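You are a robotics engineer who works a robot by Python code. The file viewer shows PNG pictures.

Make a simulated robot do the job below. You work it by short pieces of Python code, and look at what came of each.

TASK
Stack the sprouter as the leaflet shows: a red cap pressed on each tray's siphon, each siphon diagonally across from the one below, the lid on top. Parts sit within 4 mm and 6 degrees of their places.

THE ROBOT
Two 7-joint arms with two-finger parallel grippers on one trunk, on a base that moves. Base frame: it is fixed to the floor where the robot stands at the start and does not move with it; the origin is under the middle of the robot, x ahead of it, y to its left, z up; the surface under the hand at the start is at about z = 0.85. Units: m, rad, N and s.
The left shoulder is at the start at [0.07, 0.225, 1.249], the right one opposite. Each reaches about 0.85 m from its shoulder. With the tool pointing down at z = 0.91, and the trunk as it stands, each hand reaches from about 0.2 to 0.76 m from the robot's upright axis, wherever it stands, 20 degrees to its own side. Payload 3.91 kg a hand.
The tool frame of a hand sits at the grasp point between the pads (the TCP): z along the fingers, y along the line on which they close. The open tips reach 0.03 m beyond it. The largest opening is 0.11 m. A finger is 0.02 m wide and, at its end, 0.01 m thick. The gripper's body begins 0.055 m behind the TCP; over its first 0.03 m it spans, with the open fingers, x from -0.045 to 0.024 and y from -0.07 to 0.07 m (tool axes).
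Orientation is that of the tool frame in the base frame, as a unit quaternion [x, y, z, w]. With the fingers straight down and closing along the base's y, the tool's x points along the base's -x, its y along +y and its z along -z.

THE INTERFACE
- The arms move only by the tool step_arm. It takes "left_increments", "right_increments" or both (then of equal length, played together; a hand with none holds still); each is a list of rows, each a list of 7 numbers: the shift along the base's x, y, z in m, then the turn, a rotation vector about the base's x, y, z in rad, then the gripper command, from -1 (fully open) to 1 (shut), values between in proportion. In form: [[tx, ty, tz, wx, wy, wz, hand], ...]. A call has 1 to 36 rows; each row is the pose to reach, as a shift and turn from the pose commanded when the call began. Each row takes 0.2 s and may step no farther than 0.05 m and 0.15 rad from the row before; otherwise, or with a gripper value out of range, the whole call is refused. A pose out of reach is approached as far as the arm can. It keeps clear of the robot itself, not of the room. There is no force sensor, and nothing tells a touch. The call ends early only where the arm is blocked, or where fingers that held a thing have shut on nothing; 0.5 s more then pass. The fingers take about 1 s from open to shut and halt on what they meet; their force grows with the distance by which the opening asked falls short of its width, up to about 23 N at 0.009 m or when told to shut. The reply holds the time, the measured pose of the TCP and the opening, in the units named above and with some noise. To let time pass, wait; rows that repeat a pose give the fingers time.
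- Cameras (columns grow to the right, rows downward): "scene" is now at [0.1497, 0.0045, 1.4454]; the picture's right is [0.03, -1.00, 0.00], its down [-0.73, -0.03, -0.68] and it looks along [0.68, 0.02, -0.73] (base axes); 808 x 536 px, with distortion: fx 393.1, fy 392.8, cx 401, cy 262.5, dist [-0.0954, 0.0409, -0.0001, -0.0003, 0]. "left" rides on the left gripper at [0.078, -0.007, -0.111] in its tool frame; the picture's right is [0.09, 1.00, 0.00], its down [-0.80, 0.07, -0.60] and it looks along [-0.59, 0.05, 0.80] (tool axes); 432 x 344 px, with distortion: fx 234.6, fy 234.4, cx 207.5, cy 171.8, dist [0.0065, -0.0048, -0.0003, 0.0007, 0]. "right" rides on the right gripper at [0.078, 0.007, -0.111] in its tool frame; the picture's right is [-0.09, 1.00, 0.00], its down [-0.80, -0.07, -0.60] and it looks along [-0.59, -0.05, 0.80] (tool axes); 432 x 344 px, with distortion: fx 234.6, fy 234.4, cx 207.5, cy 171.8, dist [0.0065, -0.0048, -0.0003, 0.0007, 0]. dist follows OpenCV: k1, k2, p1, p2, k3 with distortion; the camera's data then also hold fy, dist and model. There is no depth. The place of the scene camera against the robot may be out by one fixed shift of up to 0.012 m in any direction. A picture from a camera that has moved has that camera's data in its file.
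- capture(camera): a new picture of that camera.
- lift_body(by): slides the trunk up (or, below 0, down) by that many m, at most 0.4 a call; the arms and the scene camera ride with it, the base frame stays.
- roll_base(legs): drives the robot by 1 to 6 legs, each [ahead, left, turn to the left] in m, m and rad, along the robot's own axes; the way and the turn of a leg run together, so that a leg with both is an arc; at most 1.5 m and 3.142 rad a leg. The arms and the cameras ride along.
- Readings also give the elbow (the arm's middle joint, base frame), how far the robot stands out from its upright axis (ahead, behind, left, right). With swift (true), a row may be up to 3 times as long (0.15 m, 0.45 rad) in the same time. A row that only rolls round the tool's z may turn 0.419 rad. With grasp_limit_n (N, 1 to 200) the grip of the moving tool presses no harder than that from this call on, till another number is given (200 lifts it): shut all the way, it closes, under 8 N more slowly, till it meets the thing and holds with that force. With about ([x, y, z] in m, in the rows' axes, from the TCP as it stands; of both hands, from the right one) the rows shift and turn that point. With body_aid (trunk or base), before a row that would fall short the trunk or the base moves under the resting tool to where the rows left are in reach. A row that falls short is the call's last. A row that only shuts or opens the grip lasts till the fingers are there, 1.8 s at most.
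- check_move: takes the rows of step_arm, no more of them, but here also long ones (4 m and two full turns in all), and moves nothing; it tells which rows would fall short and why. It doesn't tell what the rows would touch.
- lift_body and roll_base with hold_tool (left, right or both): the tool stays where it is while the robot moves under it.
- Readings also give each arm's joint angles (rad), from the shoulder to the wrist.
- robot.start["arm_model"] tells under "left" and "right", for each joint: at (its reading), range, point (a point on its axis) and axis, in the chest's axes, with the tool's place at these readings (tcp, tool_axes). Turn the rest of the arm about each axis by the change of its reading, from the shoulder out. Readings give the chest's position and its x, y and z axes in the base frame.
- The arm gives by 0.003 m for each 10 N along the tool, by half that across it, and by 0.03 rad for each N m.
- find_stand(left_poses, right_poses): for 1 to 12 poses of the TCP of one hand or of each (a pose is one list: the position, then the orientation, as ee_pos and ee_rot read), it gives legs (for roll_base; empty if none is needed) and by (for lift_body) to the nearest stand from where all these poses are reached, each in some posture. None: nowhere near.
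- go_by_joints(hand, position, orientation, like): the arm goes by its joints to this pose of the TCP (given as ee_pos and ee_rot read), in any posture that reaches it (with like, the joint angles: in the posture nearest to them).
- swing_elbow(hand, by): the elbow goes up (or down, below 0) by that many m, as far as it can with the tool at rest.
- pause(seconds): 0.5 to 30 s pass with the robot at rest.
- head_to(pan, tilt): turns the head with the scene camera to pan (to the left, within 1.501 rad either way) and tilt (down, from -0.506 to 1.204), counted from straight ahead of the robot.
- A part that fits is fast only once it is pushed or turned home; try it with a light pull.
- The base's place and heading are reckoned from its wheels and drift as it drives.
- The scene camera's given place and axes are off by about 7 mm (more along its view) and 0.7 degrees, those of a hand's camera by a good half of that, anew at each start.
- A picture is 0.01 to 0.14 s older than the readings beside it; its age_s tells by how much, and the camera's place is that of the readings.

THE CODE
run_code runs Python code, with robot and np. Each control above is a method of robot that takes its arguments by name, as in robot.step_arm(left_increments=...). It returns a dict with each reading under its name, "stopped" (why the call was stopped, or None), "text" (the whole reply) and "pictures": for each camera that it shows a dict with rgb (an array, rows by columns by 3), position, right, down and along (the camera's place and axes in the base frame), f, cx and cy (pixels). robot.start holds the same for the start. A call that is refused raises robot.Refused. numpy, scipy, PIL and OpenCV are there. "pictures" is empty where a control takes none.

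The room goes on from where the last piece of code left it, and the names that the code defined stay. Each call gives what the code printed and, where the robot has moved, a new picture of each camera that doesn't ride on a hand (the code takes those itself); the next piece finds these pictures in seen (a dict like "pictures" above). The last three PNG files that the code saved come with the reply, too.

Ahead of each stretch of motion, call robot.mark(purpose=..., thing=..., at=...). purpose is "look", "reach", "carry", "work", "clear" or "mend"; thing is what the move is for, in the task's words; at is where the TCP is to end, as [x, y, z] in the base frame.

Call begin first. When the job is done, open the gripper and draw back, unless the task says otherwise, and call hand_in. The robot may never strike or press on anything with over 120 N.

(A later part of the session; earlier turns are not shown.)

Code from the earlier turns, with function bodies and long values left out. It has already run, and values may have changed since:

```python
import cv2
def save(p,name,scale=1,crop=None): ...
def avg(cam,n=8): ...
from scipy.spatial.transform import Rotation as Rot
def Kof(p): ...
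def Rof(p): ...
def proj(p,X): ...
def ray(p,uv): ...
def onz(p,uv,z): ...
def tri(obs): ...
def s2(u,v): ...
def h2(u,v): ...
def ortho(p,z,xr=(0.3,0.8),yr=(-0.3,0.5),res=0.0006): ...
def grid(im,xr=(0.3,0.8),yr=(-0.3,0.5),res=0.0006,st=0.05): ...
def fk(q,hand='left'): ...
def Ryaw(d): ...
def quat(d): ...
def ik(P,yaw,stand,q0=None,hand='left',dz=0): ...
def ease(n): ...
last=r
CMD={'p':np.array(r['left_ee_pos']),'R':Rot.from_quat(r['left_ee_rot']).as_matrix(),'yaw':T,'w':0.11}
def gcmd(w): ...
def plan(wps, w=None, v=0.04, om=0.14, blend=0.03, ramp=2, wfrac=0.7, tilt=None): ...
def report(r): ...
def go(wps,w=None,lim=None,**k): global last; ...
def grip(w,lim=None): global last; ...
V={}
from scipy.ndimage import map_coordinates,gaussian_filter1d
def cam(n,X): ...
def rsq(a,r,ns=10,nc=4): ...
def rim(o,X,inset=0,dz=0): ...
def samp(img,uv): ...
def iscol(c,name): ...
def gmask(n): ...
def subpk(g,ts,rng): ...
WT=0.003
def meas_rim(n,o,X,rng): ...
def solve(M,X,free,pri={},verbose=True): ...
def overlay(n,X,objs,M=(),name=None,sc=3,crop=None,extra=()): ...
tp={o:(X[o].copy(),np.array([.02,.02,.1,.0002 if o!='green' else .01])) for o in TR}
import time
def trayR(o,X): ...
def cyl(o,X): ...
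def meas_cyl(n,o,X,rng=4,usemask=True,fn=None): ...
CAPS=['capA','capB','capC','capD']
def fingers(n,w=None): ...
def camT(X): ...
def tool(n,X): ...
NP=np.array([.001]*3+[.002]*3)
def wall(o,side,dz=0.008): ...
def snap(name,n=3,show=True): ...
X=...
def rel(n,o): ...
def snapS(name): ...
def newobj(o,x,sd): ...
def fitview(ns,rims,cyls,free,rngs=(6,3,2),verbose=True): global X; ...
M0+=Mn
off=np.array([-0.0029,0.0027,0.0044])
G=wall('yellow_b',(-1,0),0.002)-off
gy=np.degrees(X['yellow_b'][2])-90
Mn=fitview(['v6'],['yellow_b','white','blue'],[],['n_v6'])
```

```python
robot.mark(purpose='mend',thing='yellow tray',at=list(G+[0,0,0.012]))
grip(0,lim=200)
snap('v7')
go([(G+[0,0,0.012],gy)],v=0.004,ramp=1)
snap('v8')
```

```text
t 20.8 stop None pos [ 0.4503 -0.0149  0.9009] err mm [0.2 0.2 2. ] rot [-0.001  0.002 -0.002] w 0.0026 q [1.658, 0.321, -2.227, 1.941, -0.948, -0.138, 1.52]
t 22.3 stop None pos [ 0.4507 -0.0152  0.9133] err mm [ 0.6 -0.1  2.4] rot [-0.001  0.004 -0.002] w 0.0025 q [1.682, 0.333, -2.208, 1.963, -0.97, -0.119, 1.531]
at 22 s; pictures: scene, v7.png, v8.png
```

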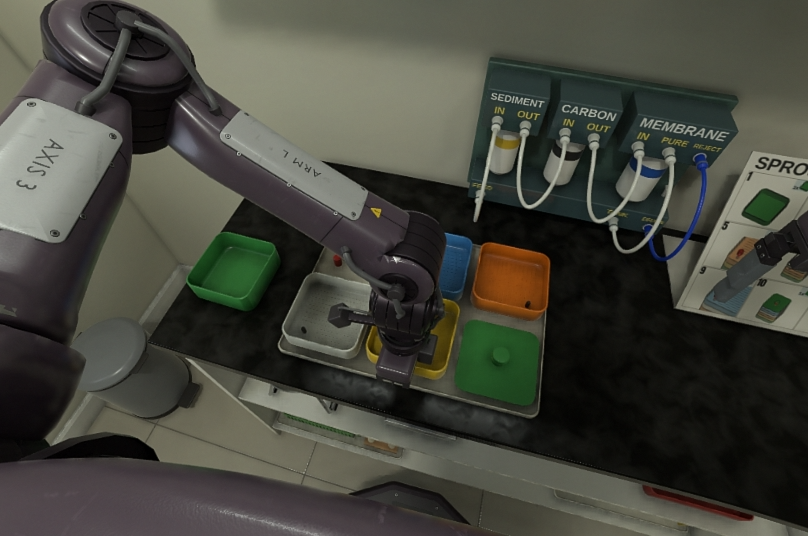

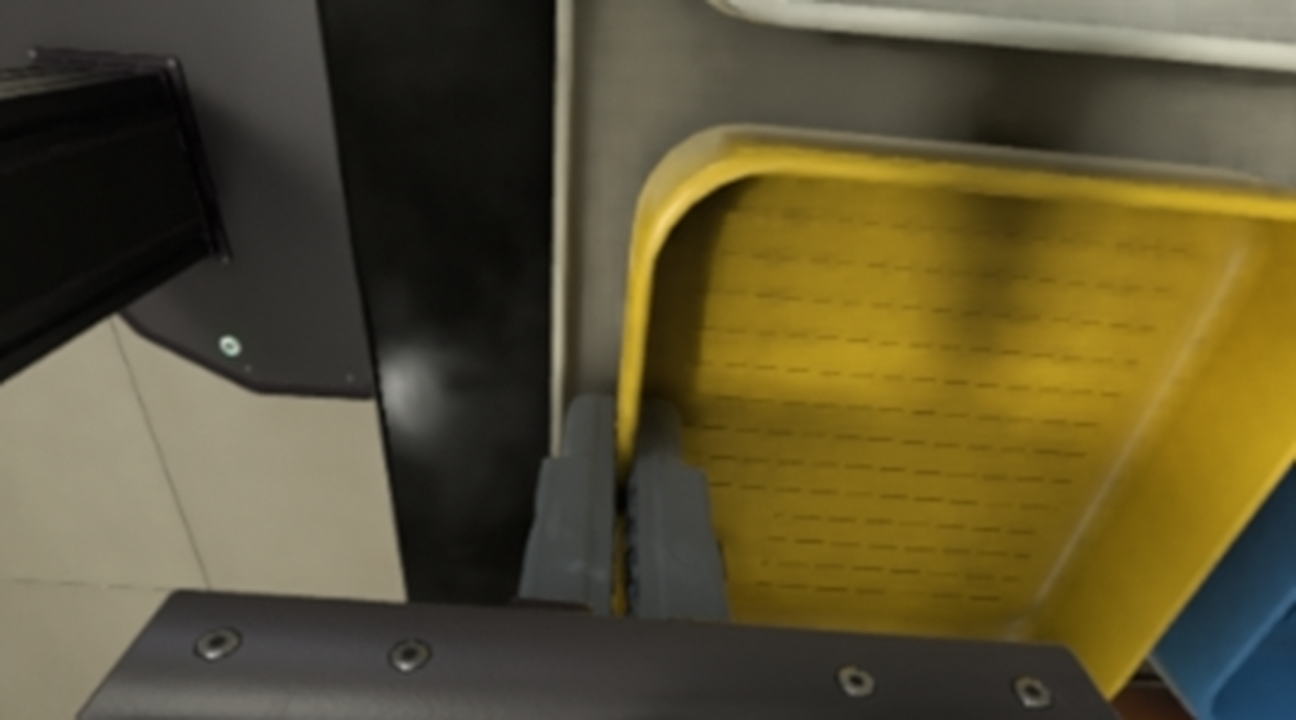

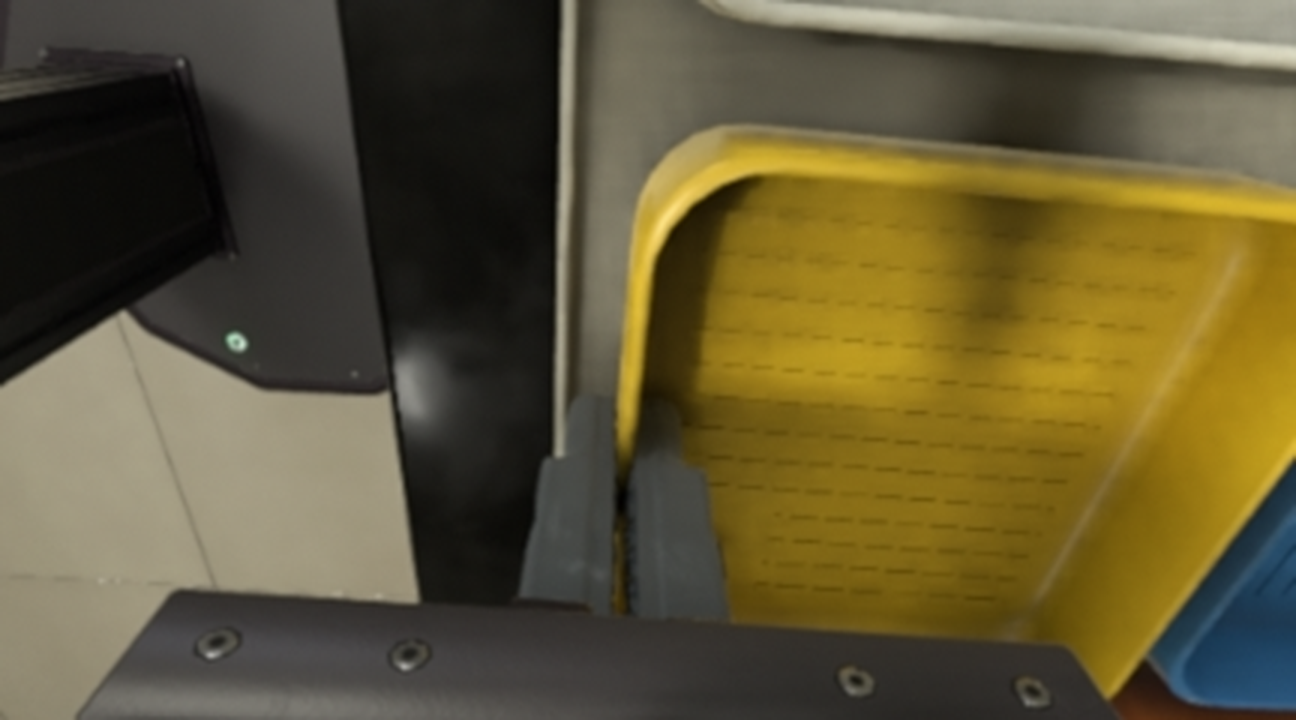

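```python
robot.mark(purpose='carry',thing='yellow tray',at=[0.60,0.263,0.94])
go([(G+[0,0,0.07],gy)],v=0.014,ramp=2)
snap('v9')
def shift(a,b,box):
    A=cv2.cvtColor(V[a]['rgb'],cv2.COLOR_RGB2GRAY).astype(np.float32);B=cv2.cvtColor(V[b]['rgb'],cv2.COLOR_RGB2GRAY).astype(np.float32)
    f=lambda I:(I/cv2.GaussianBlur(I,(0,0),3))[box[1]:box[3],box[0]:box[2]].copy()
    c,W=cv2.findTransformECC(f(A),f(B),np.eye(2,3,dtype=np.float32),cv2.MOTION_TRANSLATION,(3,50,1e-5),None,1);return round(c,2),W[:,2]
for b in['v8','v9']: print(shift('v7',b,(205,50,270,110)),shift('v7',b,(340,75,420,160)))
```

```text
t 23.9 stop None pos [ 0.4507 -0.0154  0.9705] err mm [ 0.6 -0.3  1.6] rot [-0.001  0.004 -0.002] w 0.0025 q [1.815, 0.382, -2.129, 2.075, -1.054, -0.016, 1.595]
(0.97, array([0.1231, 0.1804], dtype=float32)) (0.5, array([-1.1131,  0.079 ], dtype=float32))
(0.91, array([0.2298, 0.1992], dtype=float32)) (0.56, array([-0.7847,  0.1509], dtype=float32))
at 24 s; pictures: scene, v9.png
```

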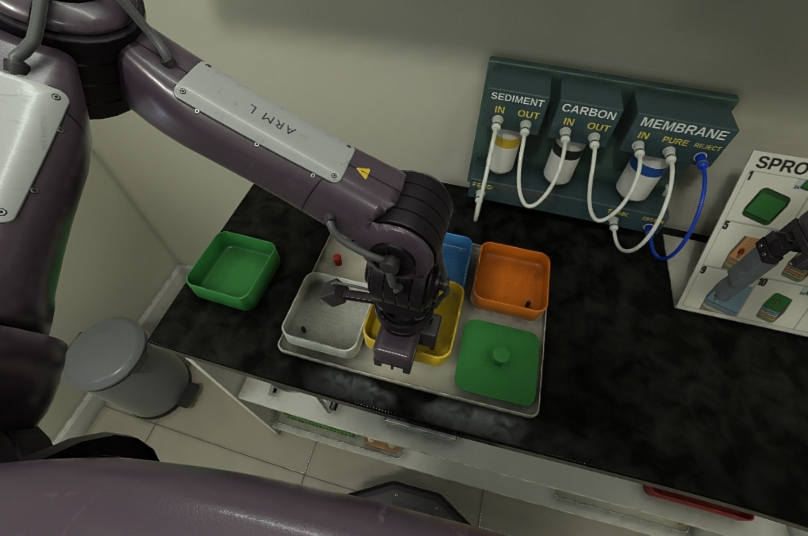

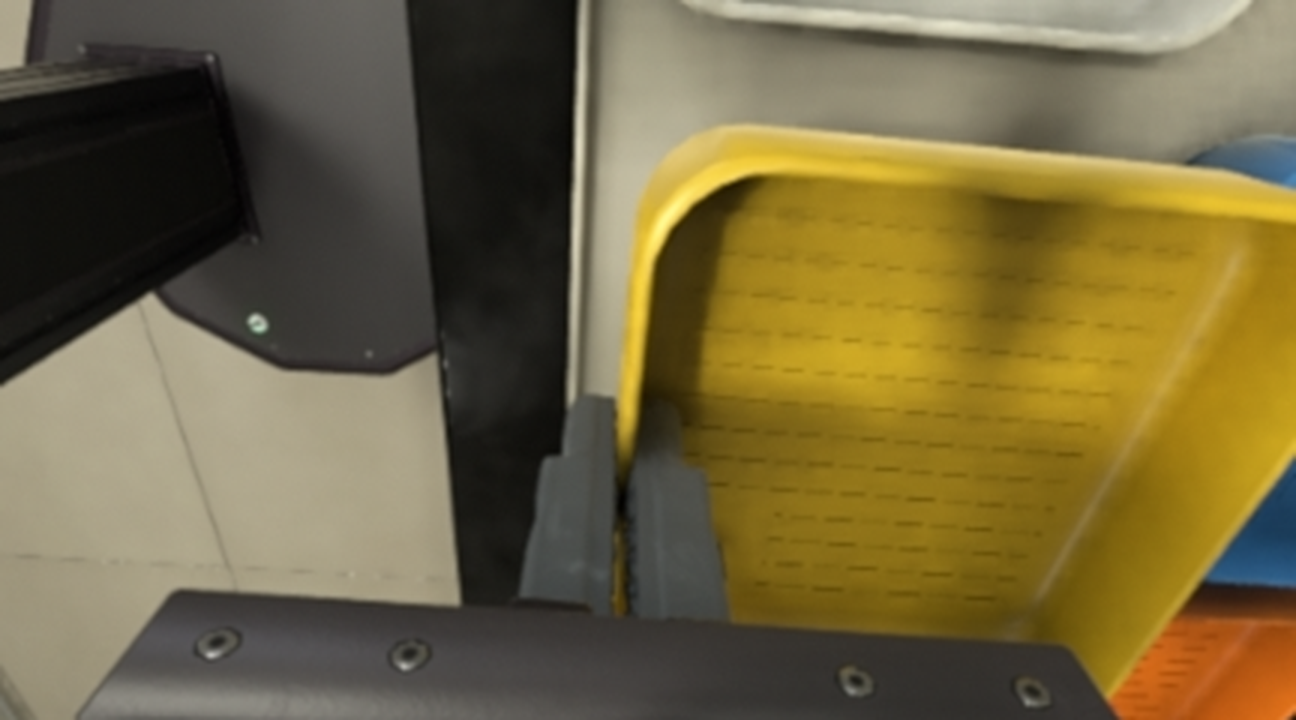

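```python
by=np.degrees(X['green'][2])
Pp=wall('green',(0,-1),0.06);print(Pp,by)
robot.mark(purpose='carry',thing='yellow tray',at=list(Pp-[0,0,0.022]))
go([(Pp+[-0.01,-0.02,0.012],by-3),(Pp,by)],v=0.025,om=0.12,ramp=3)
snap('v10',show=False);snapS('S5')
print(tool('v10',X)[0]-CMD['p'])
overlay('v10',X,['green','white']);overlay('S5',X,['green'],sc=9,crop=(160,195,310,320))
```

```text
[0.6001 0.2627 0.9625] -10.723381855008899
t 28.4 stop None pos [0.6006 0.2621 0.9627] err mm [ 0.5 -0.6  0.2] rot [-0.002 -0.002  0.001] w 0.0025 q [1.796, 1.091, -2.169, 1.684, -1.157, 0.058, 2.105]
[-0.0016  0.0003  0.0016]
at 28 s; pictures: scene, v10.png, S5.png
```

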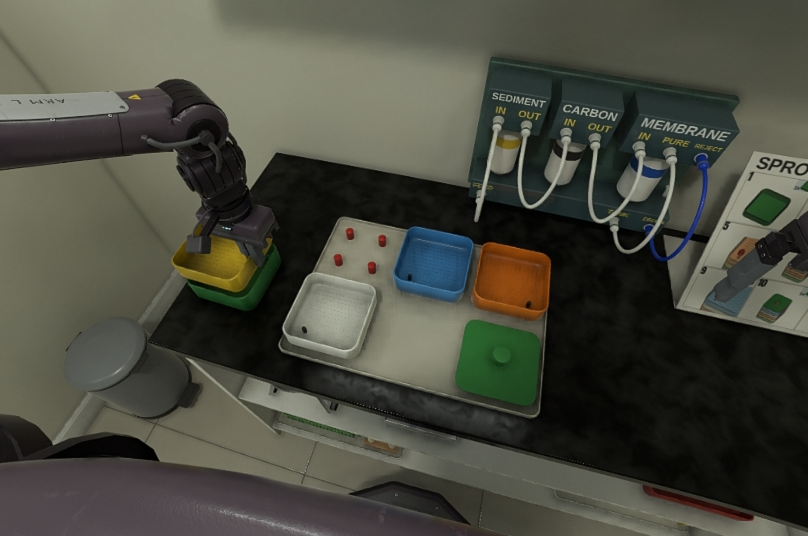

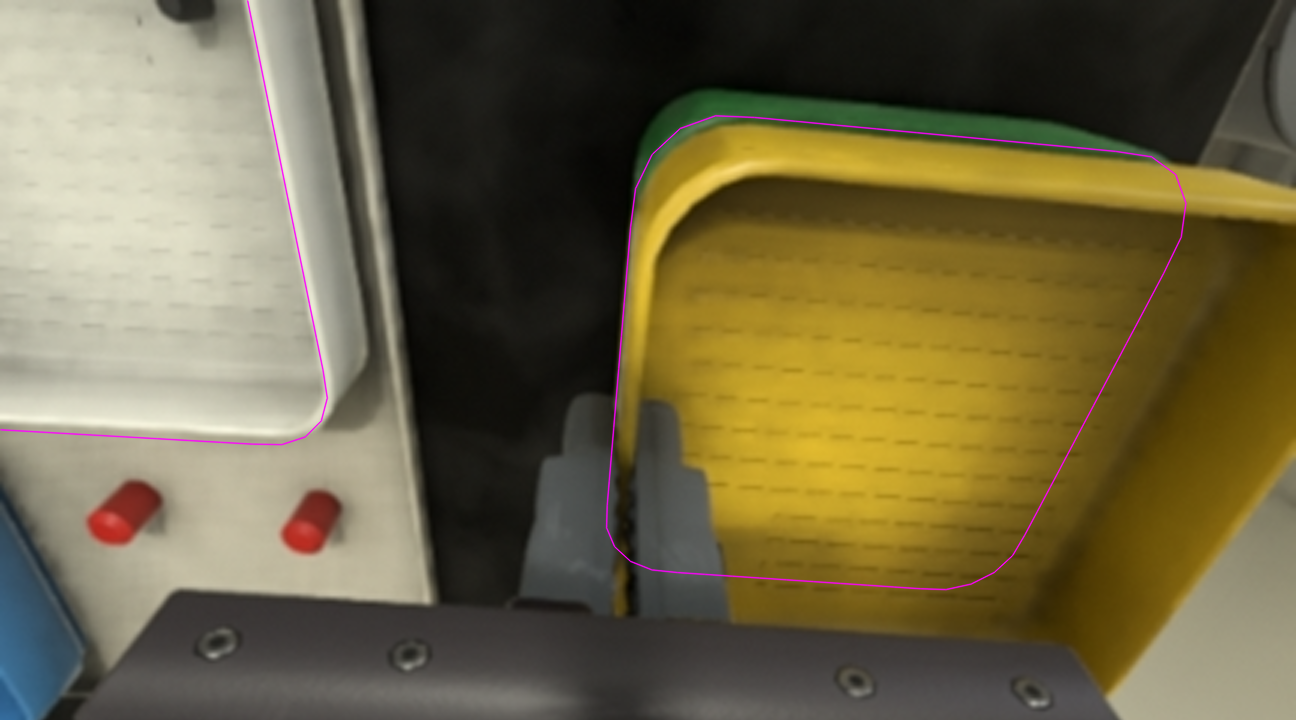

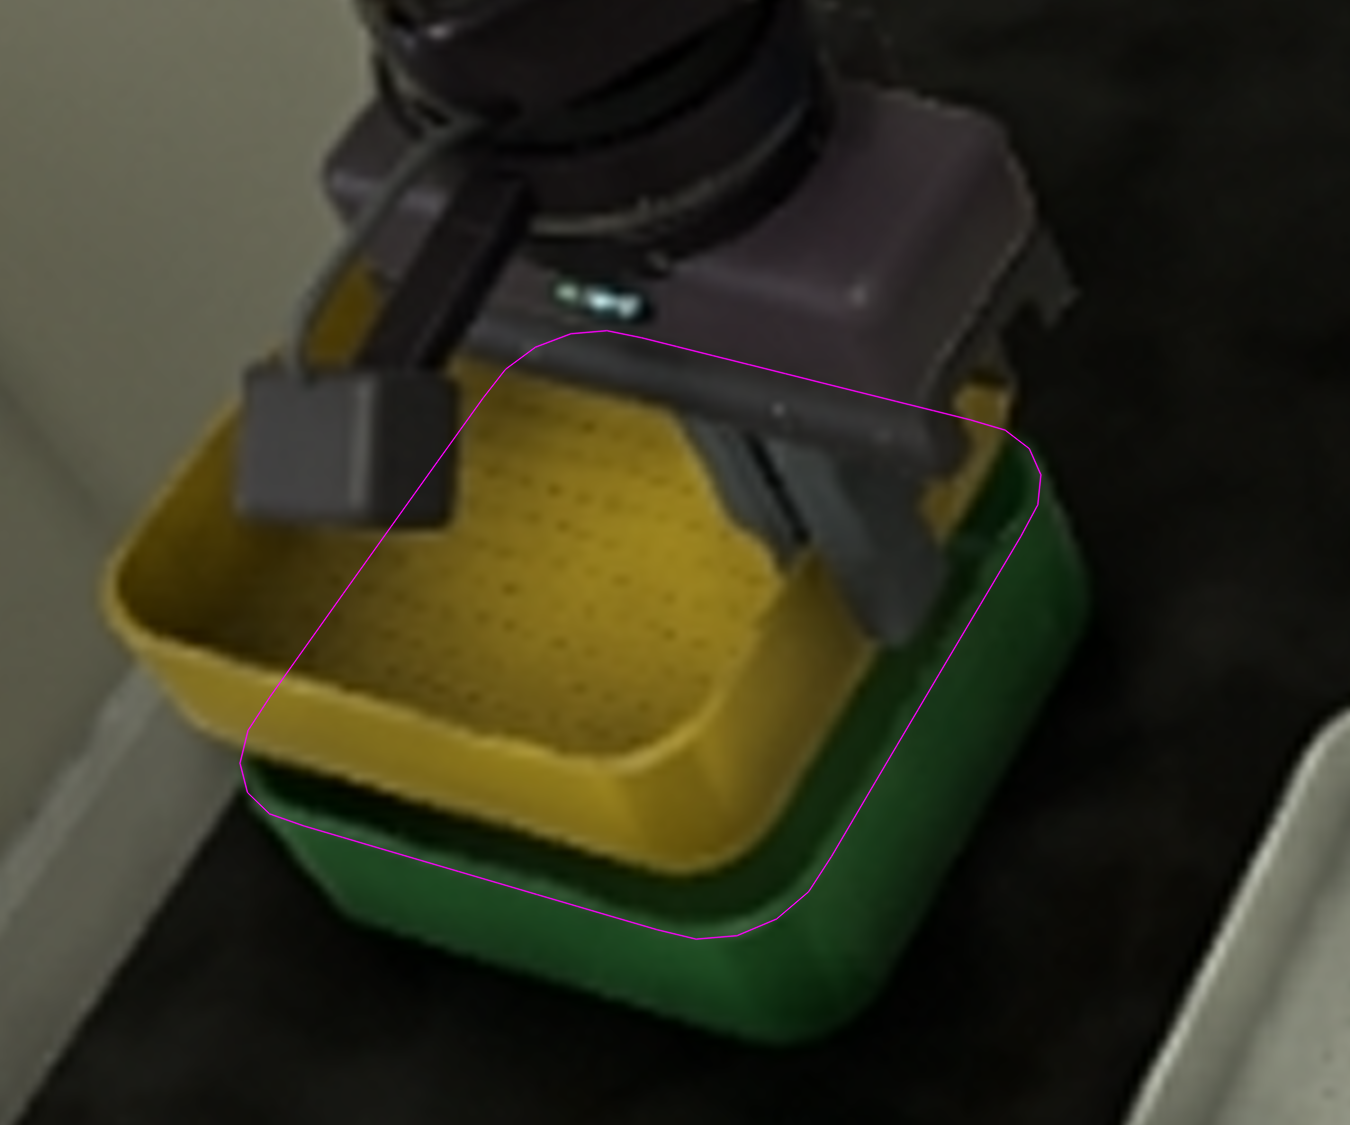

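```python
def held(n,o,sy=1):
    def f(X,p):
        t,R=rel(n,o);yw=np.arctan2(R[0,0],R[1,0]);yw=(yw+np.pi/4)%(np.pi/2)-np.pi/4
        return np.array([(t[1]-sy*(X['shape'][0]-0.0015))/0.0004,yw/0.004])*0.5
    return {'n':n,'o':'held','U':np.zeros((2,2)),'f':f}
t,R=tool('v10',X);c=t+R@[0,0.0648,0.0015]
newobj('yellow_h',[c[0],c[1],np.radians(by+90),c[2]-X['zr'][0],0,0],[.005,.005,.02,.005,.01,.01])
Ma=fitview(['S5'],['white','blue','orange'],CAPS+['white','blue','orange'],['n_S5'])
Mb=fitview(['v10'],['white'],CAPS,['n_v10'])
Mc=fitview(['S5','v10'],['yellow_h'],[],['yellow_h'],rngs=(4,2))
Md=[meas_rim('S5','green',X,1.5),held('v10','yellow_h')]
t0=time.time()
X=solve(M0+Ma+Mb+Mc+Md,X,[k for k in X if k not in('n_v4','n_v6','n_v7','n_v8','n_v9','n_S4')],tp,verbose=False)
M0+=Ma+Mb+Mc+Md
for k in ['cL','cS','shape','zr','green','yellow_h','n_v10','n_S5']: print(k,X[k])
print(rel('v10','yellow_h'),tool('v10',X)[0]-CMD['p'],time.time()-t0)
overlay('v10',X,['yellow_h','white'],Mb+Mc,extra=[rim('green',X,0,-0.044)[0],rim('yellow_h',X,0,-0.037)[0]]);overlay('S5',X,['green','yellow_h'],Mc+Md,sc=9,crop=(160,195,310,320),extra=[rim('yellow_h',X,0,-0.037)[0]])
```

```text
n_S5 [ 0.0001  0.0002 -0.0003  0.0001  0.0004  0.0007] +- [0.5 0.6 0.4 0.7 0.7 0.6]
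[('S5', 'white', 54, 0.08), ('S5', 'blue', 55, 0.09), ('S5', 'orange', 45, 0.07), ('S5', 'capA*', 12, 0.07), ('S5', 'capB*', 12, 0.09), ('S5', 'capC*', 12, 0.03), ('S5', 'capD*', 12, 0.07), ('S5', 'white*', 12, 0.12), ('S5', 'blue*', 12, 0.13), ('S5', 'orange*', 12, 0.14)]
n_v10 [ 0.0013 -0.0013  0.0016 -0.0021 -0.0007 -0.0013] +- [0.5 0.4 0.7 1.7 1.7 1.4]
[('v10', 'white', 20, 0.13), ('v10', 'capA*', 12, 0.1), ('v10', 'capB*', 12, 0.37)]
yellow_h [ 0.6127  0.3269  1.384   0.0587 -0.0107  0.0039] +- [0.3 0.5 8.4 0.7 6.8 7.7]
[('S5', 'yellow_h', 25, 0.11), ('v10', 'yellow_h', 8, 0.24)]
cL [ 0.0015 -0.0004 -0.0071  0.0066 -0.007   0.0041]
cS [-0.0026  0.005   0.0072 -0.0008  0.0065  0.0012]
shape [0.0664 0.0206]
zr [0.9005]
green [ 0.6116  0.3266 -0.1855  0.001 ]
yellow_h [ 0.6122  0.327   1.3844  0.059  -0.0107  0.0036]
n_v10 [ 0.0008 -0.0011  0.0009 -0.0016 -0.0004 -0.0009]
n_S5 [ 0.0002  0.0001 -0.0003  0.0004  0.0004  0.0004]
(array([-0.0006,  0.0666,  0.0052]), array([[-0.0017,  1.    , -0.0039],
       [ 1.    ,  0.0017,  0.0069],
       [ 0.0069, -0.0039, -1.    ]])) [-0.0008 -0.001   0.0026] 5.3867621421813965
at 28 s; pictures: v10.png, S5.png
```

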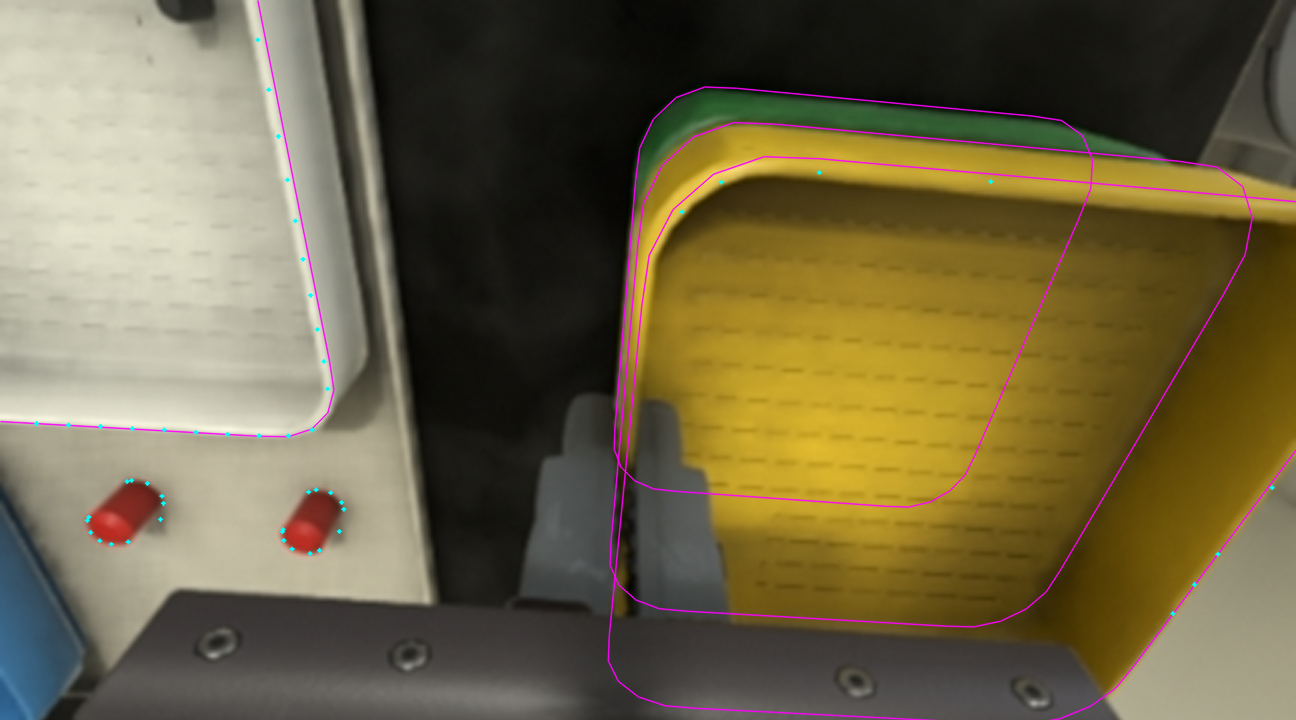

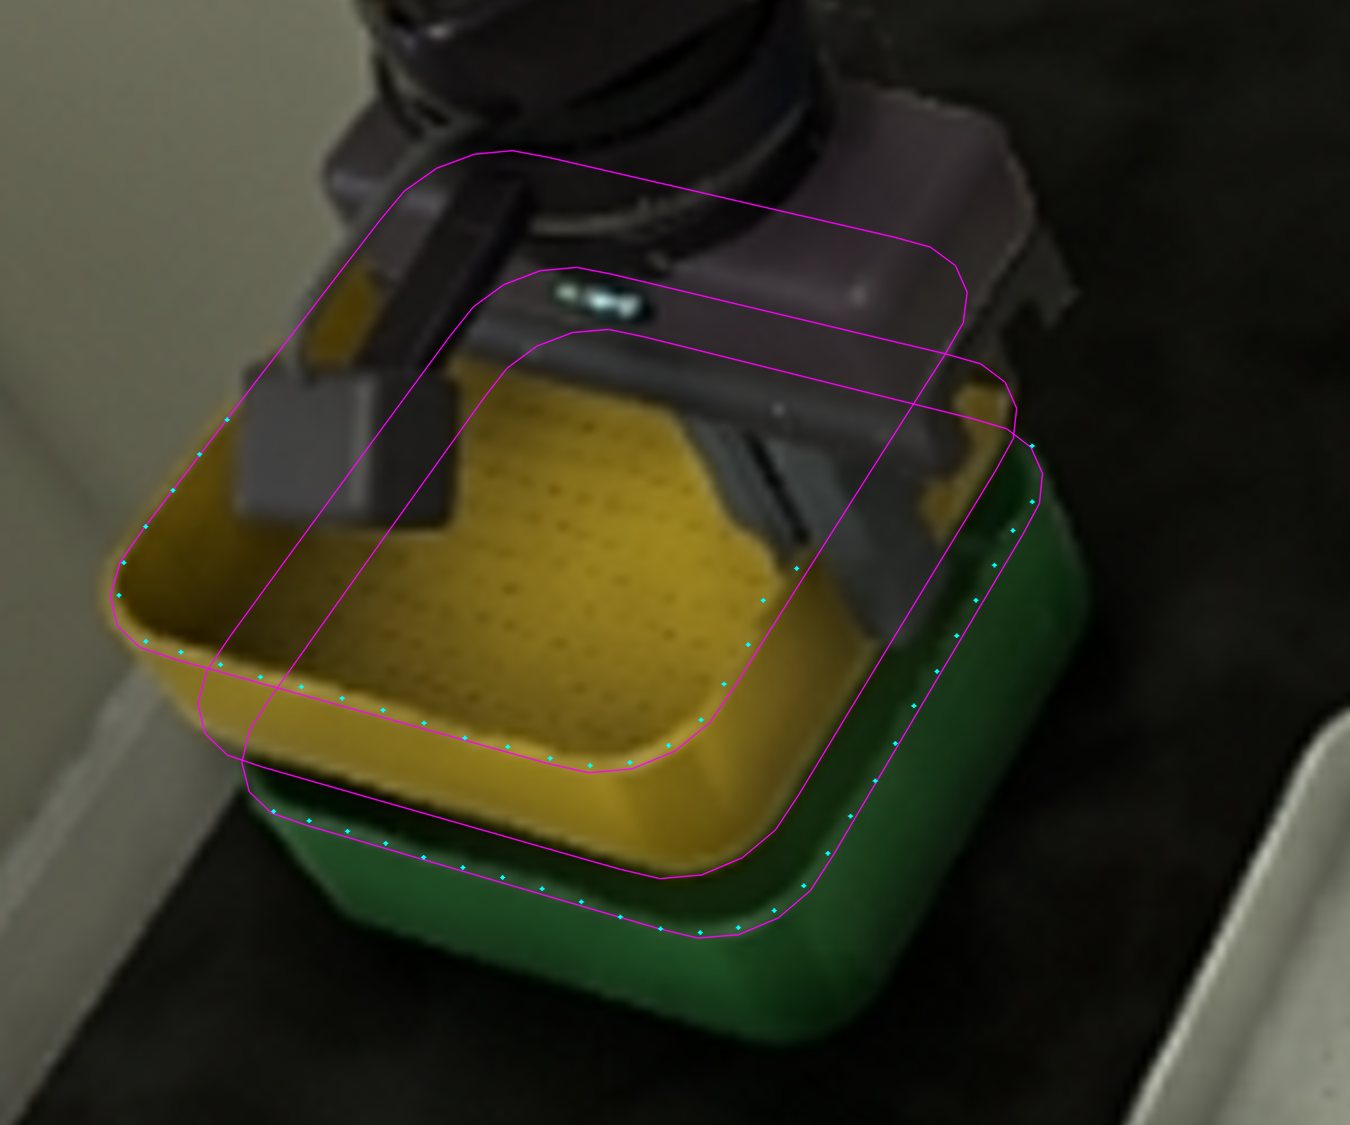

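```python
def meas_rim(n,o,X,rng):
    p=cam(n,X);P,N=rim(o,X);d=p['position']-P;dist=np.linalg.norm(d,axis=1);d/=dist[:,None];fc=(N*d).sum(1)
    inset=np.where(fc>0,WT/2,0);P,N=rim(o,X,inset)
    uv=proj(p,P);tg=proj(p,P+np.cross([0,0,1],N)*1e-3)-uv;tg/=np.linalg.norm(tg,axis=1,keepdims=True);nn=np.c_[tg[:,1],-tg[:,0]]
    wpx=((proj(p,P+N*WT)-uv)*nn).sum(1);nn*=np.sign(wpx)[:,None];wpx=np.abs(wpx)
    Hh,W=p['rgb'].shape[:2];m=gmask(n);ts=np.arange(-rng-8,rng+8.01,0.25);out=[];img=p['rgb'].astype(float)
    dep=-d@p['along']
    for i in range(len(P)):
        u,v=uv[i]
        if dep[i]<0.5 or not(4<u<W-5 and 4<v<Hh-5) or m[int(v),int(u)]: continue
        pr=samp(img,uv[i]+ts[None,:,None]*nn[i]+np.array([-1.5,-.5,.5,1.5])[:,None,None]*tg[i]).mean(0)
        if fc[i]<=0:
            dg=gaussian_filter1d(pr,2.5,axis=0,order=1)*4
            c0=np.roll(pr,7,axis=0);c0=c0/np.linalg.norm(c0+1e-6,axis=1,keepdims=True);par=(dg*c0).sum(1);orth=np.linalg.norm(dg-par[:,None]*c0,axis=1)
            g=np.hypot(2*orth,np.maximum(0,-par))
            ins=np.roll(iscol(pr,o),7);outs=np.roll(iscol(pr,o),-10) if not o.startswith('white') else np.zeros(len(ts),bool)
            t,s=subpk(np.where(ins&~outs,g,g*0.01),ts,rng)
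            if t is None or s<5: continue
            t2,s=subpk(g,ts-t,0.8)
            if t2 is None: continue
            t+=t2
        else:
            if fc[i]<0.05: continue
            sg=max(3,wpx[i]*1.4);g=-gaussian_filter1d(pr.mean(1),sg,order=2)*16*(sg/3)**2
            t,s=subpk(g*iscol(pr,o),ts,rng)
            if t is None or s<1.5: continue
        out.append((i,uv[i]+t*nn[i],nn[i],1 if fc[i]<=0 else 0.6/max(1,wpx[i]/3)))
    if not out: return None
    idx=np.array([a[0] for a in out]);U=np.array([a[1] for a in out]);Nn=np.array([a[2] for a in out]);wt=np.array([a[3] for a in out])
    return {'n':n,'o':o,'U':U,'f':lambda X,p:((proj(p,rim(o,X,inset)[0][idx])-U)*Nn).sum(1)*wt}
M0=[m for m in M0 if m['o']!='yellow_h']
Mc=fitview(['S5','v10'],['yellow_h'],[],['yellow_h'],rngs=(3,2));M0+=Mc
def allfree(M): 
    ns=set('n_'+m['n'] for m in M);return [k for k in X if not k.startswith('n_') or k in ns]
X=solve(M0,X,allfree(M0),tp,verbose=False)
for k in ['cL','cS','shape','zr','green','yellow_h','n_v10','n_S5']: print(k,X[k])
print(rel('v10','yellow_h'))
d=X['green'][:2]-X['yellow_h'][:2];dz=X['green'][3]+0.036-X['yellow_h'][3];print(d,dz)
if np.abs(d).max()<0.002:
    Pq=CMD['p']+[d[0],d[1],dz]
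    robot.mark(purpose='carry',thing='yellow tray',at=list(Pq))
    go([(Pq+[0,0,0.012],by),(Pq,by)],v=0.006,ramp=1)
    snap('v11');snapS('S6');overlay('S6',X,[],sc=9,crop=(160,195,310,320))
    print(shift('v10','v11',(205,50,270,110)),shift('v10','v11',(340,75,420,160)))
```

```text
yellow_h [ 0.6115  0.3259  1.3815  0.0602 -0.0113  0.0053] +- [0.3 0.5 6.9 0.7 6.7 7.1]
[('S5', 'yellow_h', 26, 0.14), ('v10', 'yellow_h', 19, 0.05)]
cL [ 0.0015 -0.0004 -0.0071  0.0066 -0.007   0.0041]
cS [-0.0026  0.0051  0.0072 -0.0008  0.0065  0.0013]
shape [0.0664 0.0206]
zr [0.9004]
green [ 0.6117  0.3266 -0.1856  0.001 ]
yellow_h [ 0.6114  0.326   1.3824  0.0607 -0.0105  0.0032]
n_v10 [ 0.0006 -0.0009  0.0013 -0.0014 -0.0003 -0.0006]
n_S5 [ 0.0002  0.0001 -0.0004  0.0003  0.0004  0.0004]
(array([-0.0002,  0.0653,  0.004 ]), array([[-0.0039,  1.    , -0.0035],
       [ 1.    ,  0.004 ,  0.0068],
       [ 0.0068, -0.0034, -1.    ]]))
[0.0003 0.0006] -0.023727297607381355
t 29.8 stop None pos [0.6004 0.2644 0.9394] err mm [-0.1  1.2  0.6] rot [-0.002 -0.004  0.001] w 0.0025 q [1.712, 1.079, -2.14, 1.646, -1.117, 0.031, 2.087]
(0.96, array([-0.4588,  0.2425], dtype=float32)) (0.92, array([ 0.0088, -0.0567], dtype=float32))
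at 30 s; pictures: scene, v11.png, S6.png
```

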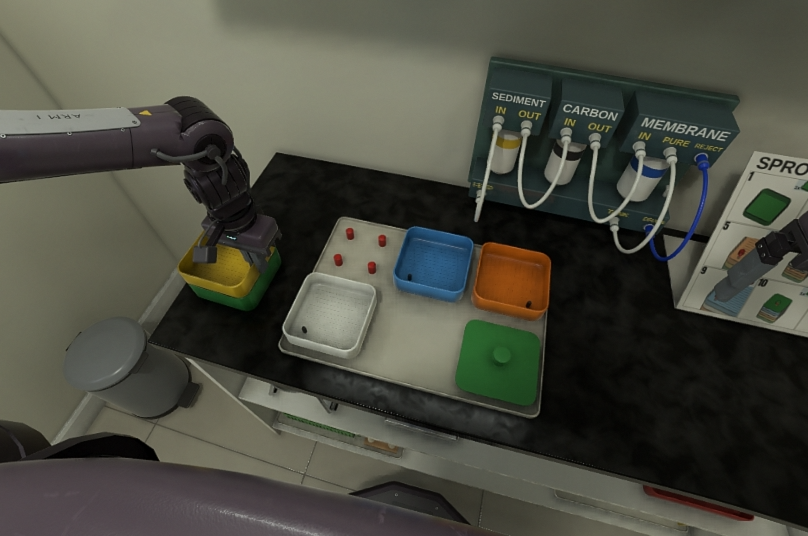

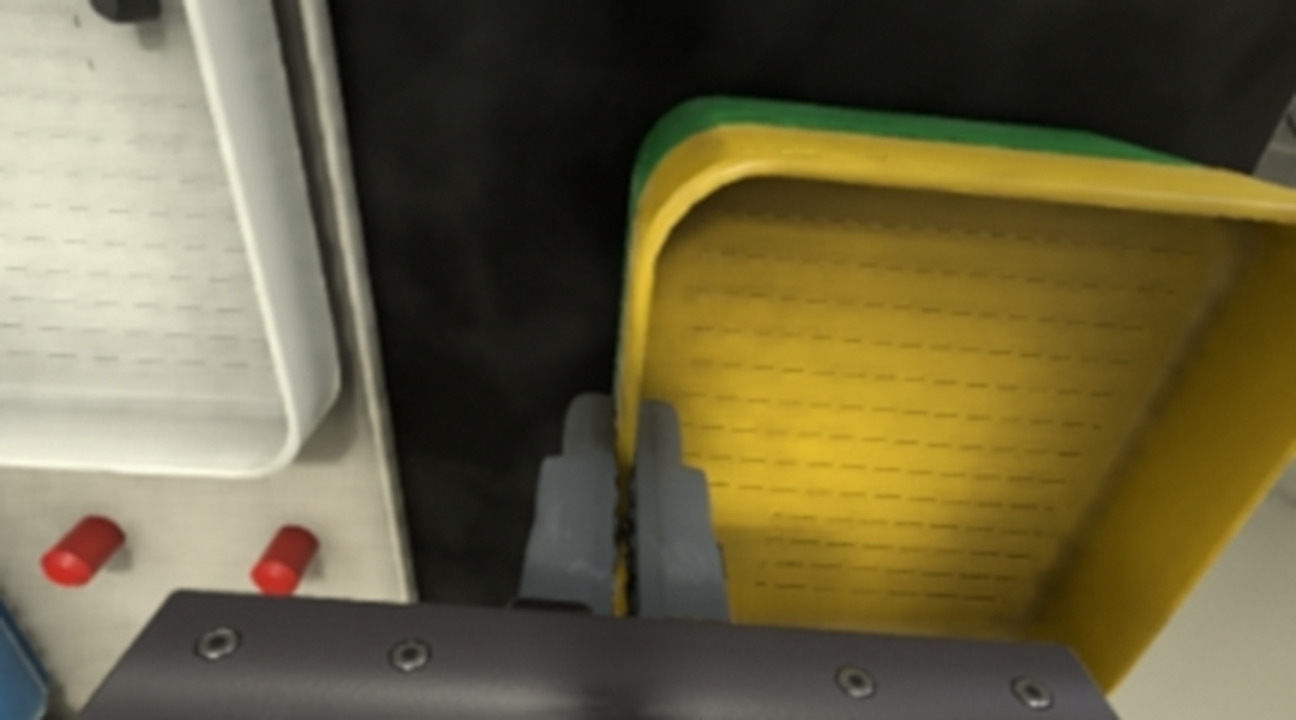

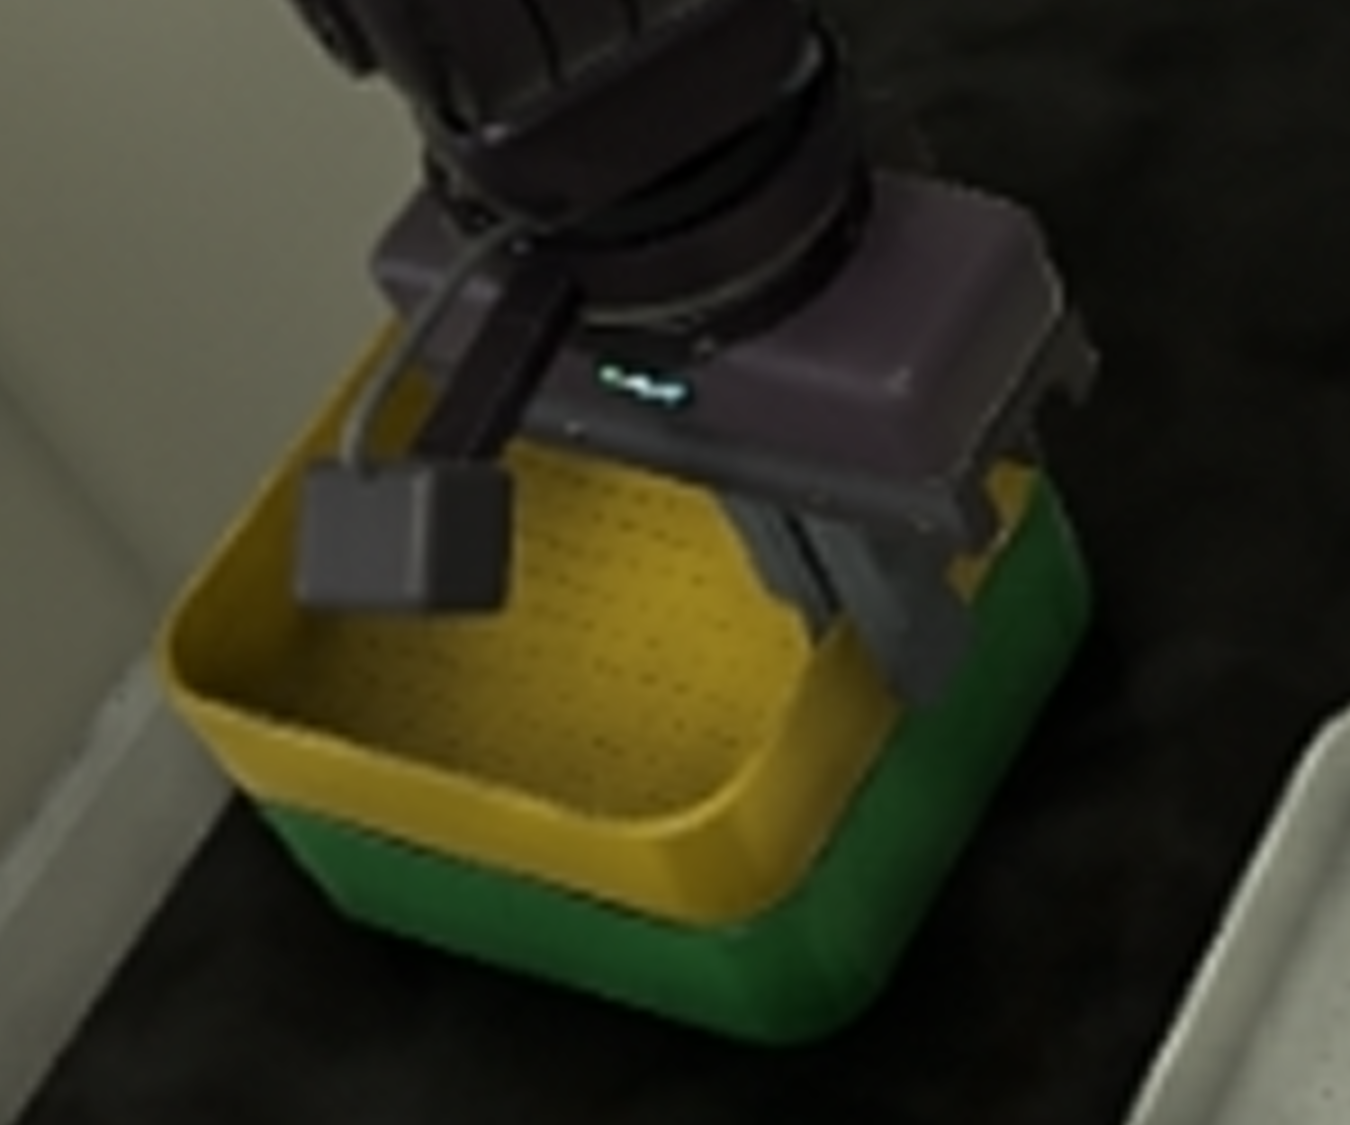

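```python
Pq=CMD['p']+[0,-0.0007,-0.0025]
robot.mark(purpose='carry',thing='yellow tray',at=list(Pq))
go([(Pq,by)],v=0.004,ramp=0)
snap('v12',show=False);print(shift('v11','v12',(205,50,270,110)),shift('v11','v12',(340,75,420,160)),V['v12']['position']-V['v11']['position'])
robot.mark(purpose='clear',thing='yellow tray',at=list(Pq+[0.02,-0.03,0.075]))
grip(0.03)
go([(Pq+[0,0,0.06],by),(Pq+[0.025,-0.025,0.075],by)],v=0.03,blend=0.02)
snap('v13',show=False);snapS('S7')
def onstack(o,k,turn):
    g=X['green'];newobj(o,[g[0],g[1],g[2]+np.radians(turn),g[3]+PITCH*k,0,0],[.005,.005,.03,.005,.02,.02])
PITCH=0.035
onstack('yellow_s',1,90)
Mb=fitview(['v13'],['white'],CAPS,['n_v13'])
Ma=fitview(['S7'],['white','blue','orange'],CAPS+['white','blue','orange'],['n_S7'],verbose=False)
Mc=fitview(['S7','v13'],['yellow_s'],['yellow_s'],['yellow_s'],rngs=(4,2))
print(X['green'])
overlay('v13',X,['yellow_s'],Mb+Mc);overlay('S7',X,[],Mc,sc=9,crop=(160,195,310,320))
```

```text
t 30.4 stop None pos [0.6016 0.2632 0.9395] err mm [1.1 0.7 3.2] rot [-0.    -0.002  0.003] w 0.0025 q [1.707, 1.073, -2.14, 1.641, -1.115, 0.03, 2.089]
Traceback (most recent call last):
  File "code21", line 5, in <module>
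    snap('v12',show=False);print(shift('v11','v12',(205,50,270,110)),shift('v11','v12',(340,75,420,160)),V['v12']['position']-V['v11']['position'])
                                                                     ~~~~~^^^^^^^^^^^^^^^^^^^^^^^^^^^^^^
  File "code17", line 8, in shift
    c,W=cv2.findTransformECC(f(A),f(B),np.eye(2,3,dtype=np.float32),cv2.MOTION_TRANSLATION,(3,50,1e-5),None,1);return round(c,2),W[:,2]
        ~~~~~~~~~~~~~~~~~~~~^^^^^^^^^^^^^^^^^^^^^^^^^^^^^^^^^^^^^^^^^^^^^^^^^^^^^^^^^^^^^^^^^^^^^^^^^^^^^^^^^^
cv2.error: OpenCV(4.12.0) /io/opencv/modules/video/src/ecc.cpp:589: error: (-7:Iterations do not converge) The algorithm stopped before its convergence. The correlation is going to be minimized. Images may be uncorrelated or non-overlapped in function 'findTransformECC'
at 30 s; pictures: scene
```

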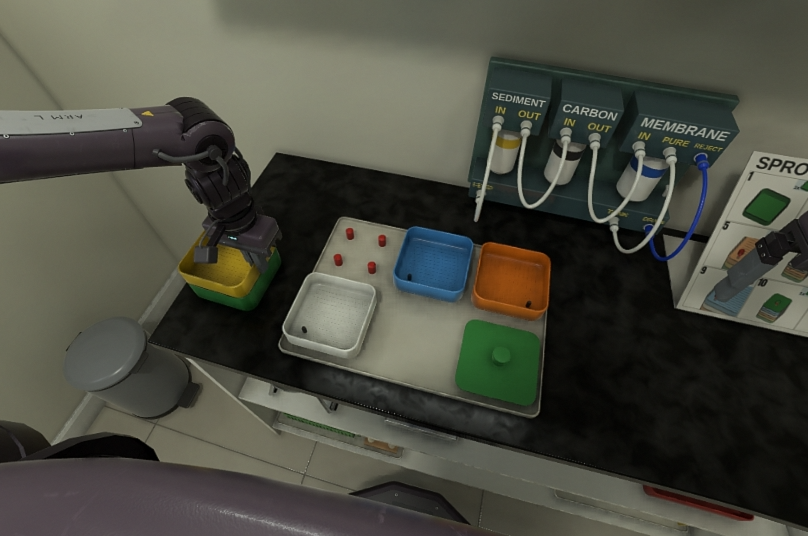

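```python
def onstack(o,k,turn):
    g=X['green'];newobj(o,[g[0],g[1],g[2]+np.radians(turn),g[3]+PITCH*k,0,0],[.005,.005,.03,.005,.02,.02])
PITCH=0.036
onstack('yellow_t',1,90);snapS('S7')
Mb=fitview(['v12'],['white'],CAPS,['n_v12'])
Ma=fitview(['S7'],['white','blue','orange'],CAPS+['white','blue','orange'],['n_S7'],verbose=False)
Mc=fitview(['S7','v12'],['yellow_t'],[],['yellow_t'],rngs=(4,2))
print(X['green'],V['v12']['position']-V['v11']['position'])
overlay('v12',X,[],Mb+Mc);overlay('S7',X,[],Mc,sc=9,crop=(160,195,310,320))
```

```text
n_v12 [ 0.0009 -0.002   0.0018 -0.002  -0.0011 -0.    ] +- [0.6 0.6 0.8 1.8 1.9 1.9]
[('v12', 'white', 19, 0.08)]
yellow_t [ 0.612   0.3267  1.3847  0.0369 -0.0079  0.0009] +- [ 0.4  0.6  7.9  0.9  9.3 10.5]
[('S7', 'yellow_t', 27, 0.11), ('v12', 'yellow_t', 18, 0.04)]
[ 0.6117  0.3266 -0.1856  0.001 ] [ 0.0005  0.0005 -0.0025]
at 30 s; pictures: v12.png, S7.png
```

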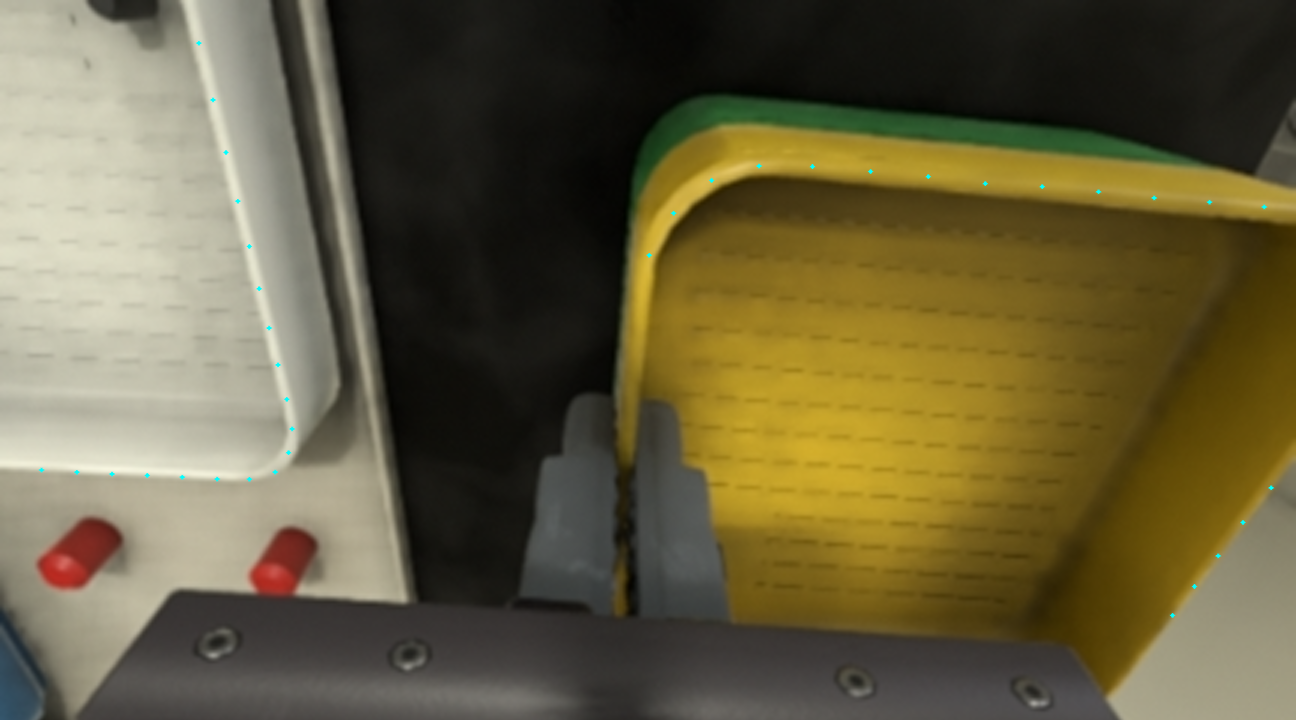

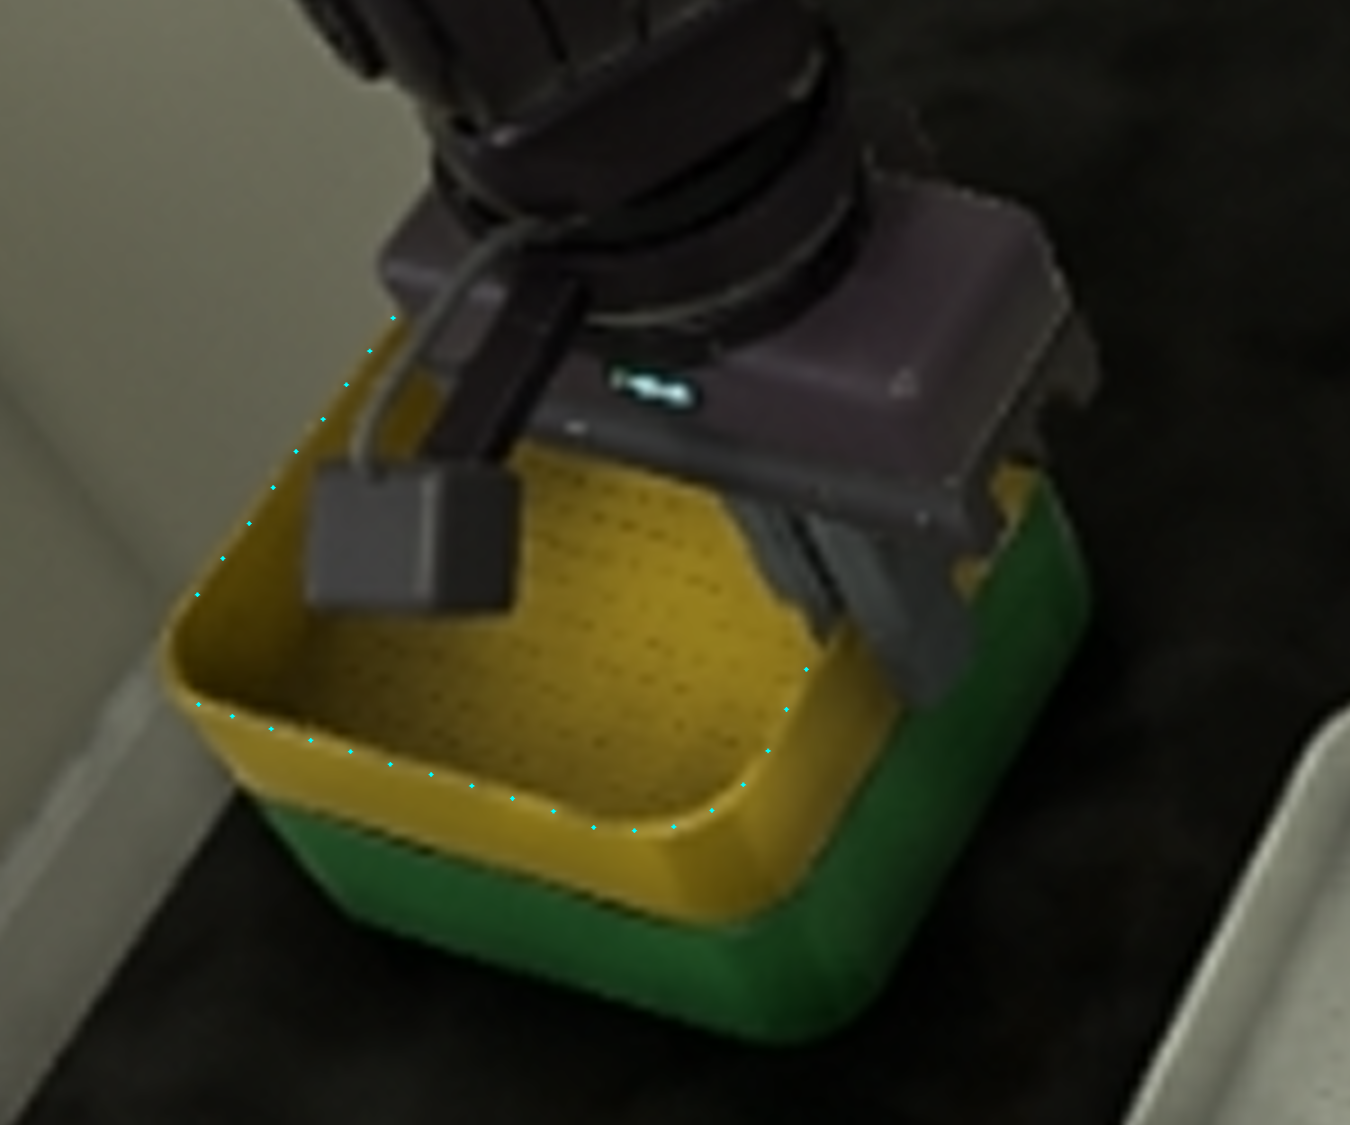

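```python
robot.mark(purpose='clear',thing='yellow tray',at=list(Pq+[0.025,-0.025,0.075]))
grip(0.03)
go([(Pq+[0,0,0.06],by),(Pq+[0.025,-0.025,0.075],by)],v=0.03,blend=0.02)
snap('v13',show=False);snapS('S8')
onstack('yellow_s',1,90)
Mb=fitview(['v13'],['white'],CAPS,['n_v13'])
Ma=fitview(['S8'],['white','blue','orange'],CAPS+['white','blue','orange'],['n_S8'],verbose=False)
Mc=fitview(['S8','v13'],['yellow_s'],['yellow_s'],['yellow_s'],rngs=(4,2))
print(X['green'])
overlay('v13',X,['yellow_s'],Mb+Mc);overlay('S8',X,[],Mc,sc=9,crop=(160,195,310,320))
```

```text
t 31.2 stop None pos [0.5994 0.2626 0.938 ] err mm [-1.1  0.1  1.7] rot [0.    0.    0.003] w 0.0297 q [1.703, 1.072, -2.14, 1.642, -1.112, 0.028, 2.091]
t 32.9 stop None pos [0.6246 0.237  1.0131] err mm [-0.9 -0.5  1.8] rot [0.    0.    0.003] w 0.0297 q [1.815, 1.019, -2.039, 1.634, -1.302, 0.108, 2.131]
n_v13 [ 0.0006 -0.002   0.     -0.0018  0.0006 -0.0004] +- [0.4 0.5 0.7 1.6 1.6 1.3]
[('v13', 'white', 22, 0.11), ('v13', 'capA*', 12, 0.06), ('v13', 'capB*', 12, 0.11), ('v13', 'capD*', 12, 0.15)]
yellow_s [ 0.6116  0.3259  1.3781  0.0377 -0.0204 -0.0031] +- [0.4 0.2 3.7 0.5 4.7 4.6]
[('S8', 'yellow_s', 53, 0.12), ('v13', 'yellow_s', 29, 0.22), ('S8', 'yellow_s*', 12, 0.3), ('v13', 'yellow_s*', 12, 0.23)]
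[ 0.6117  0.3266 -0.1856  0.001 ]
at 33 s; pictures: scene, v13.png, S8.png
```

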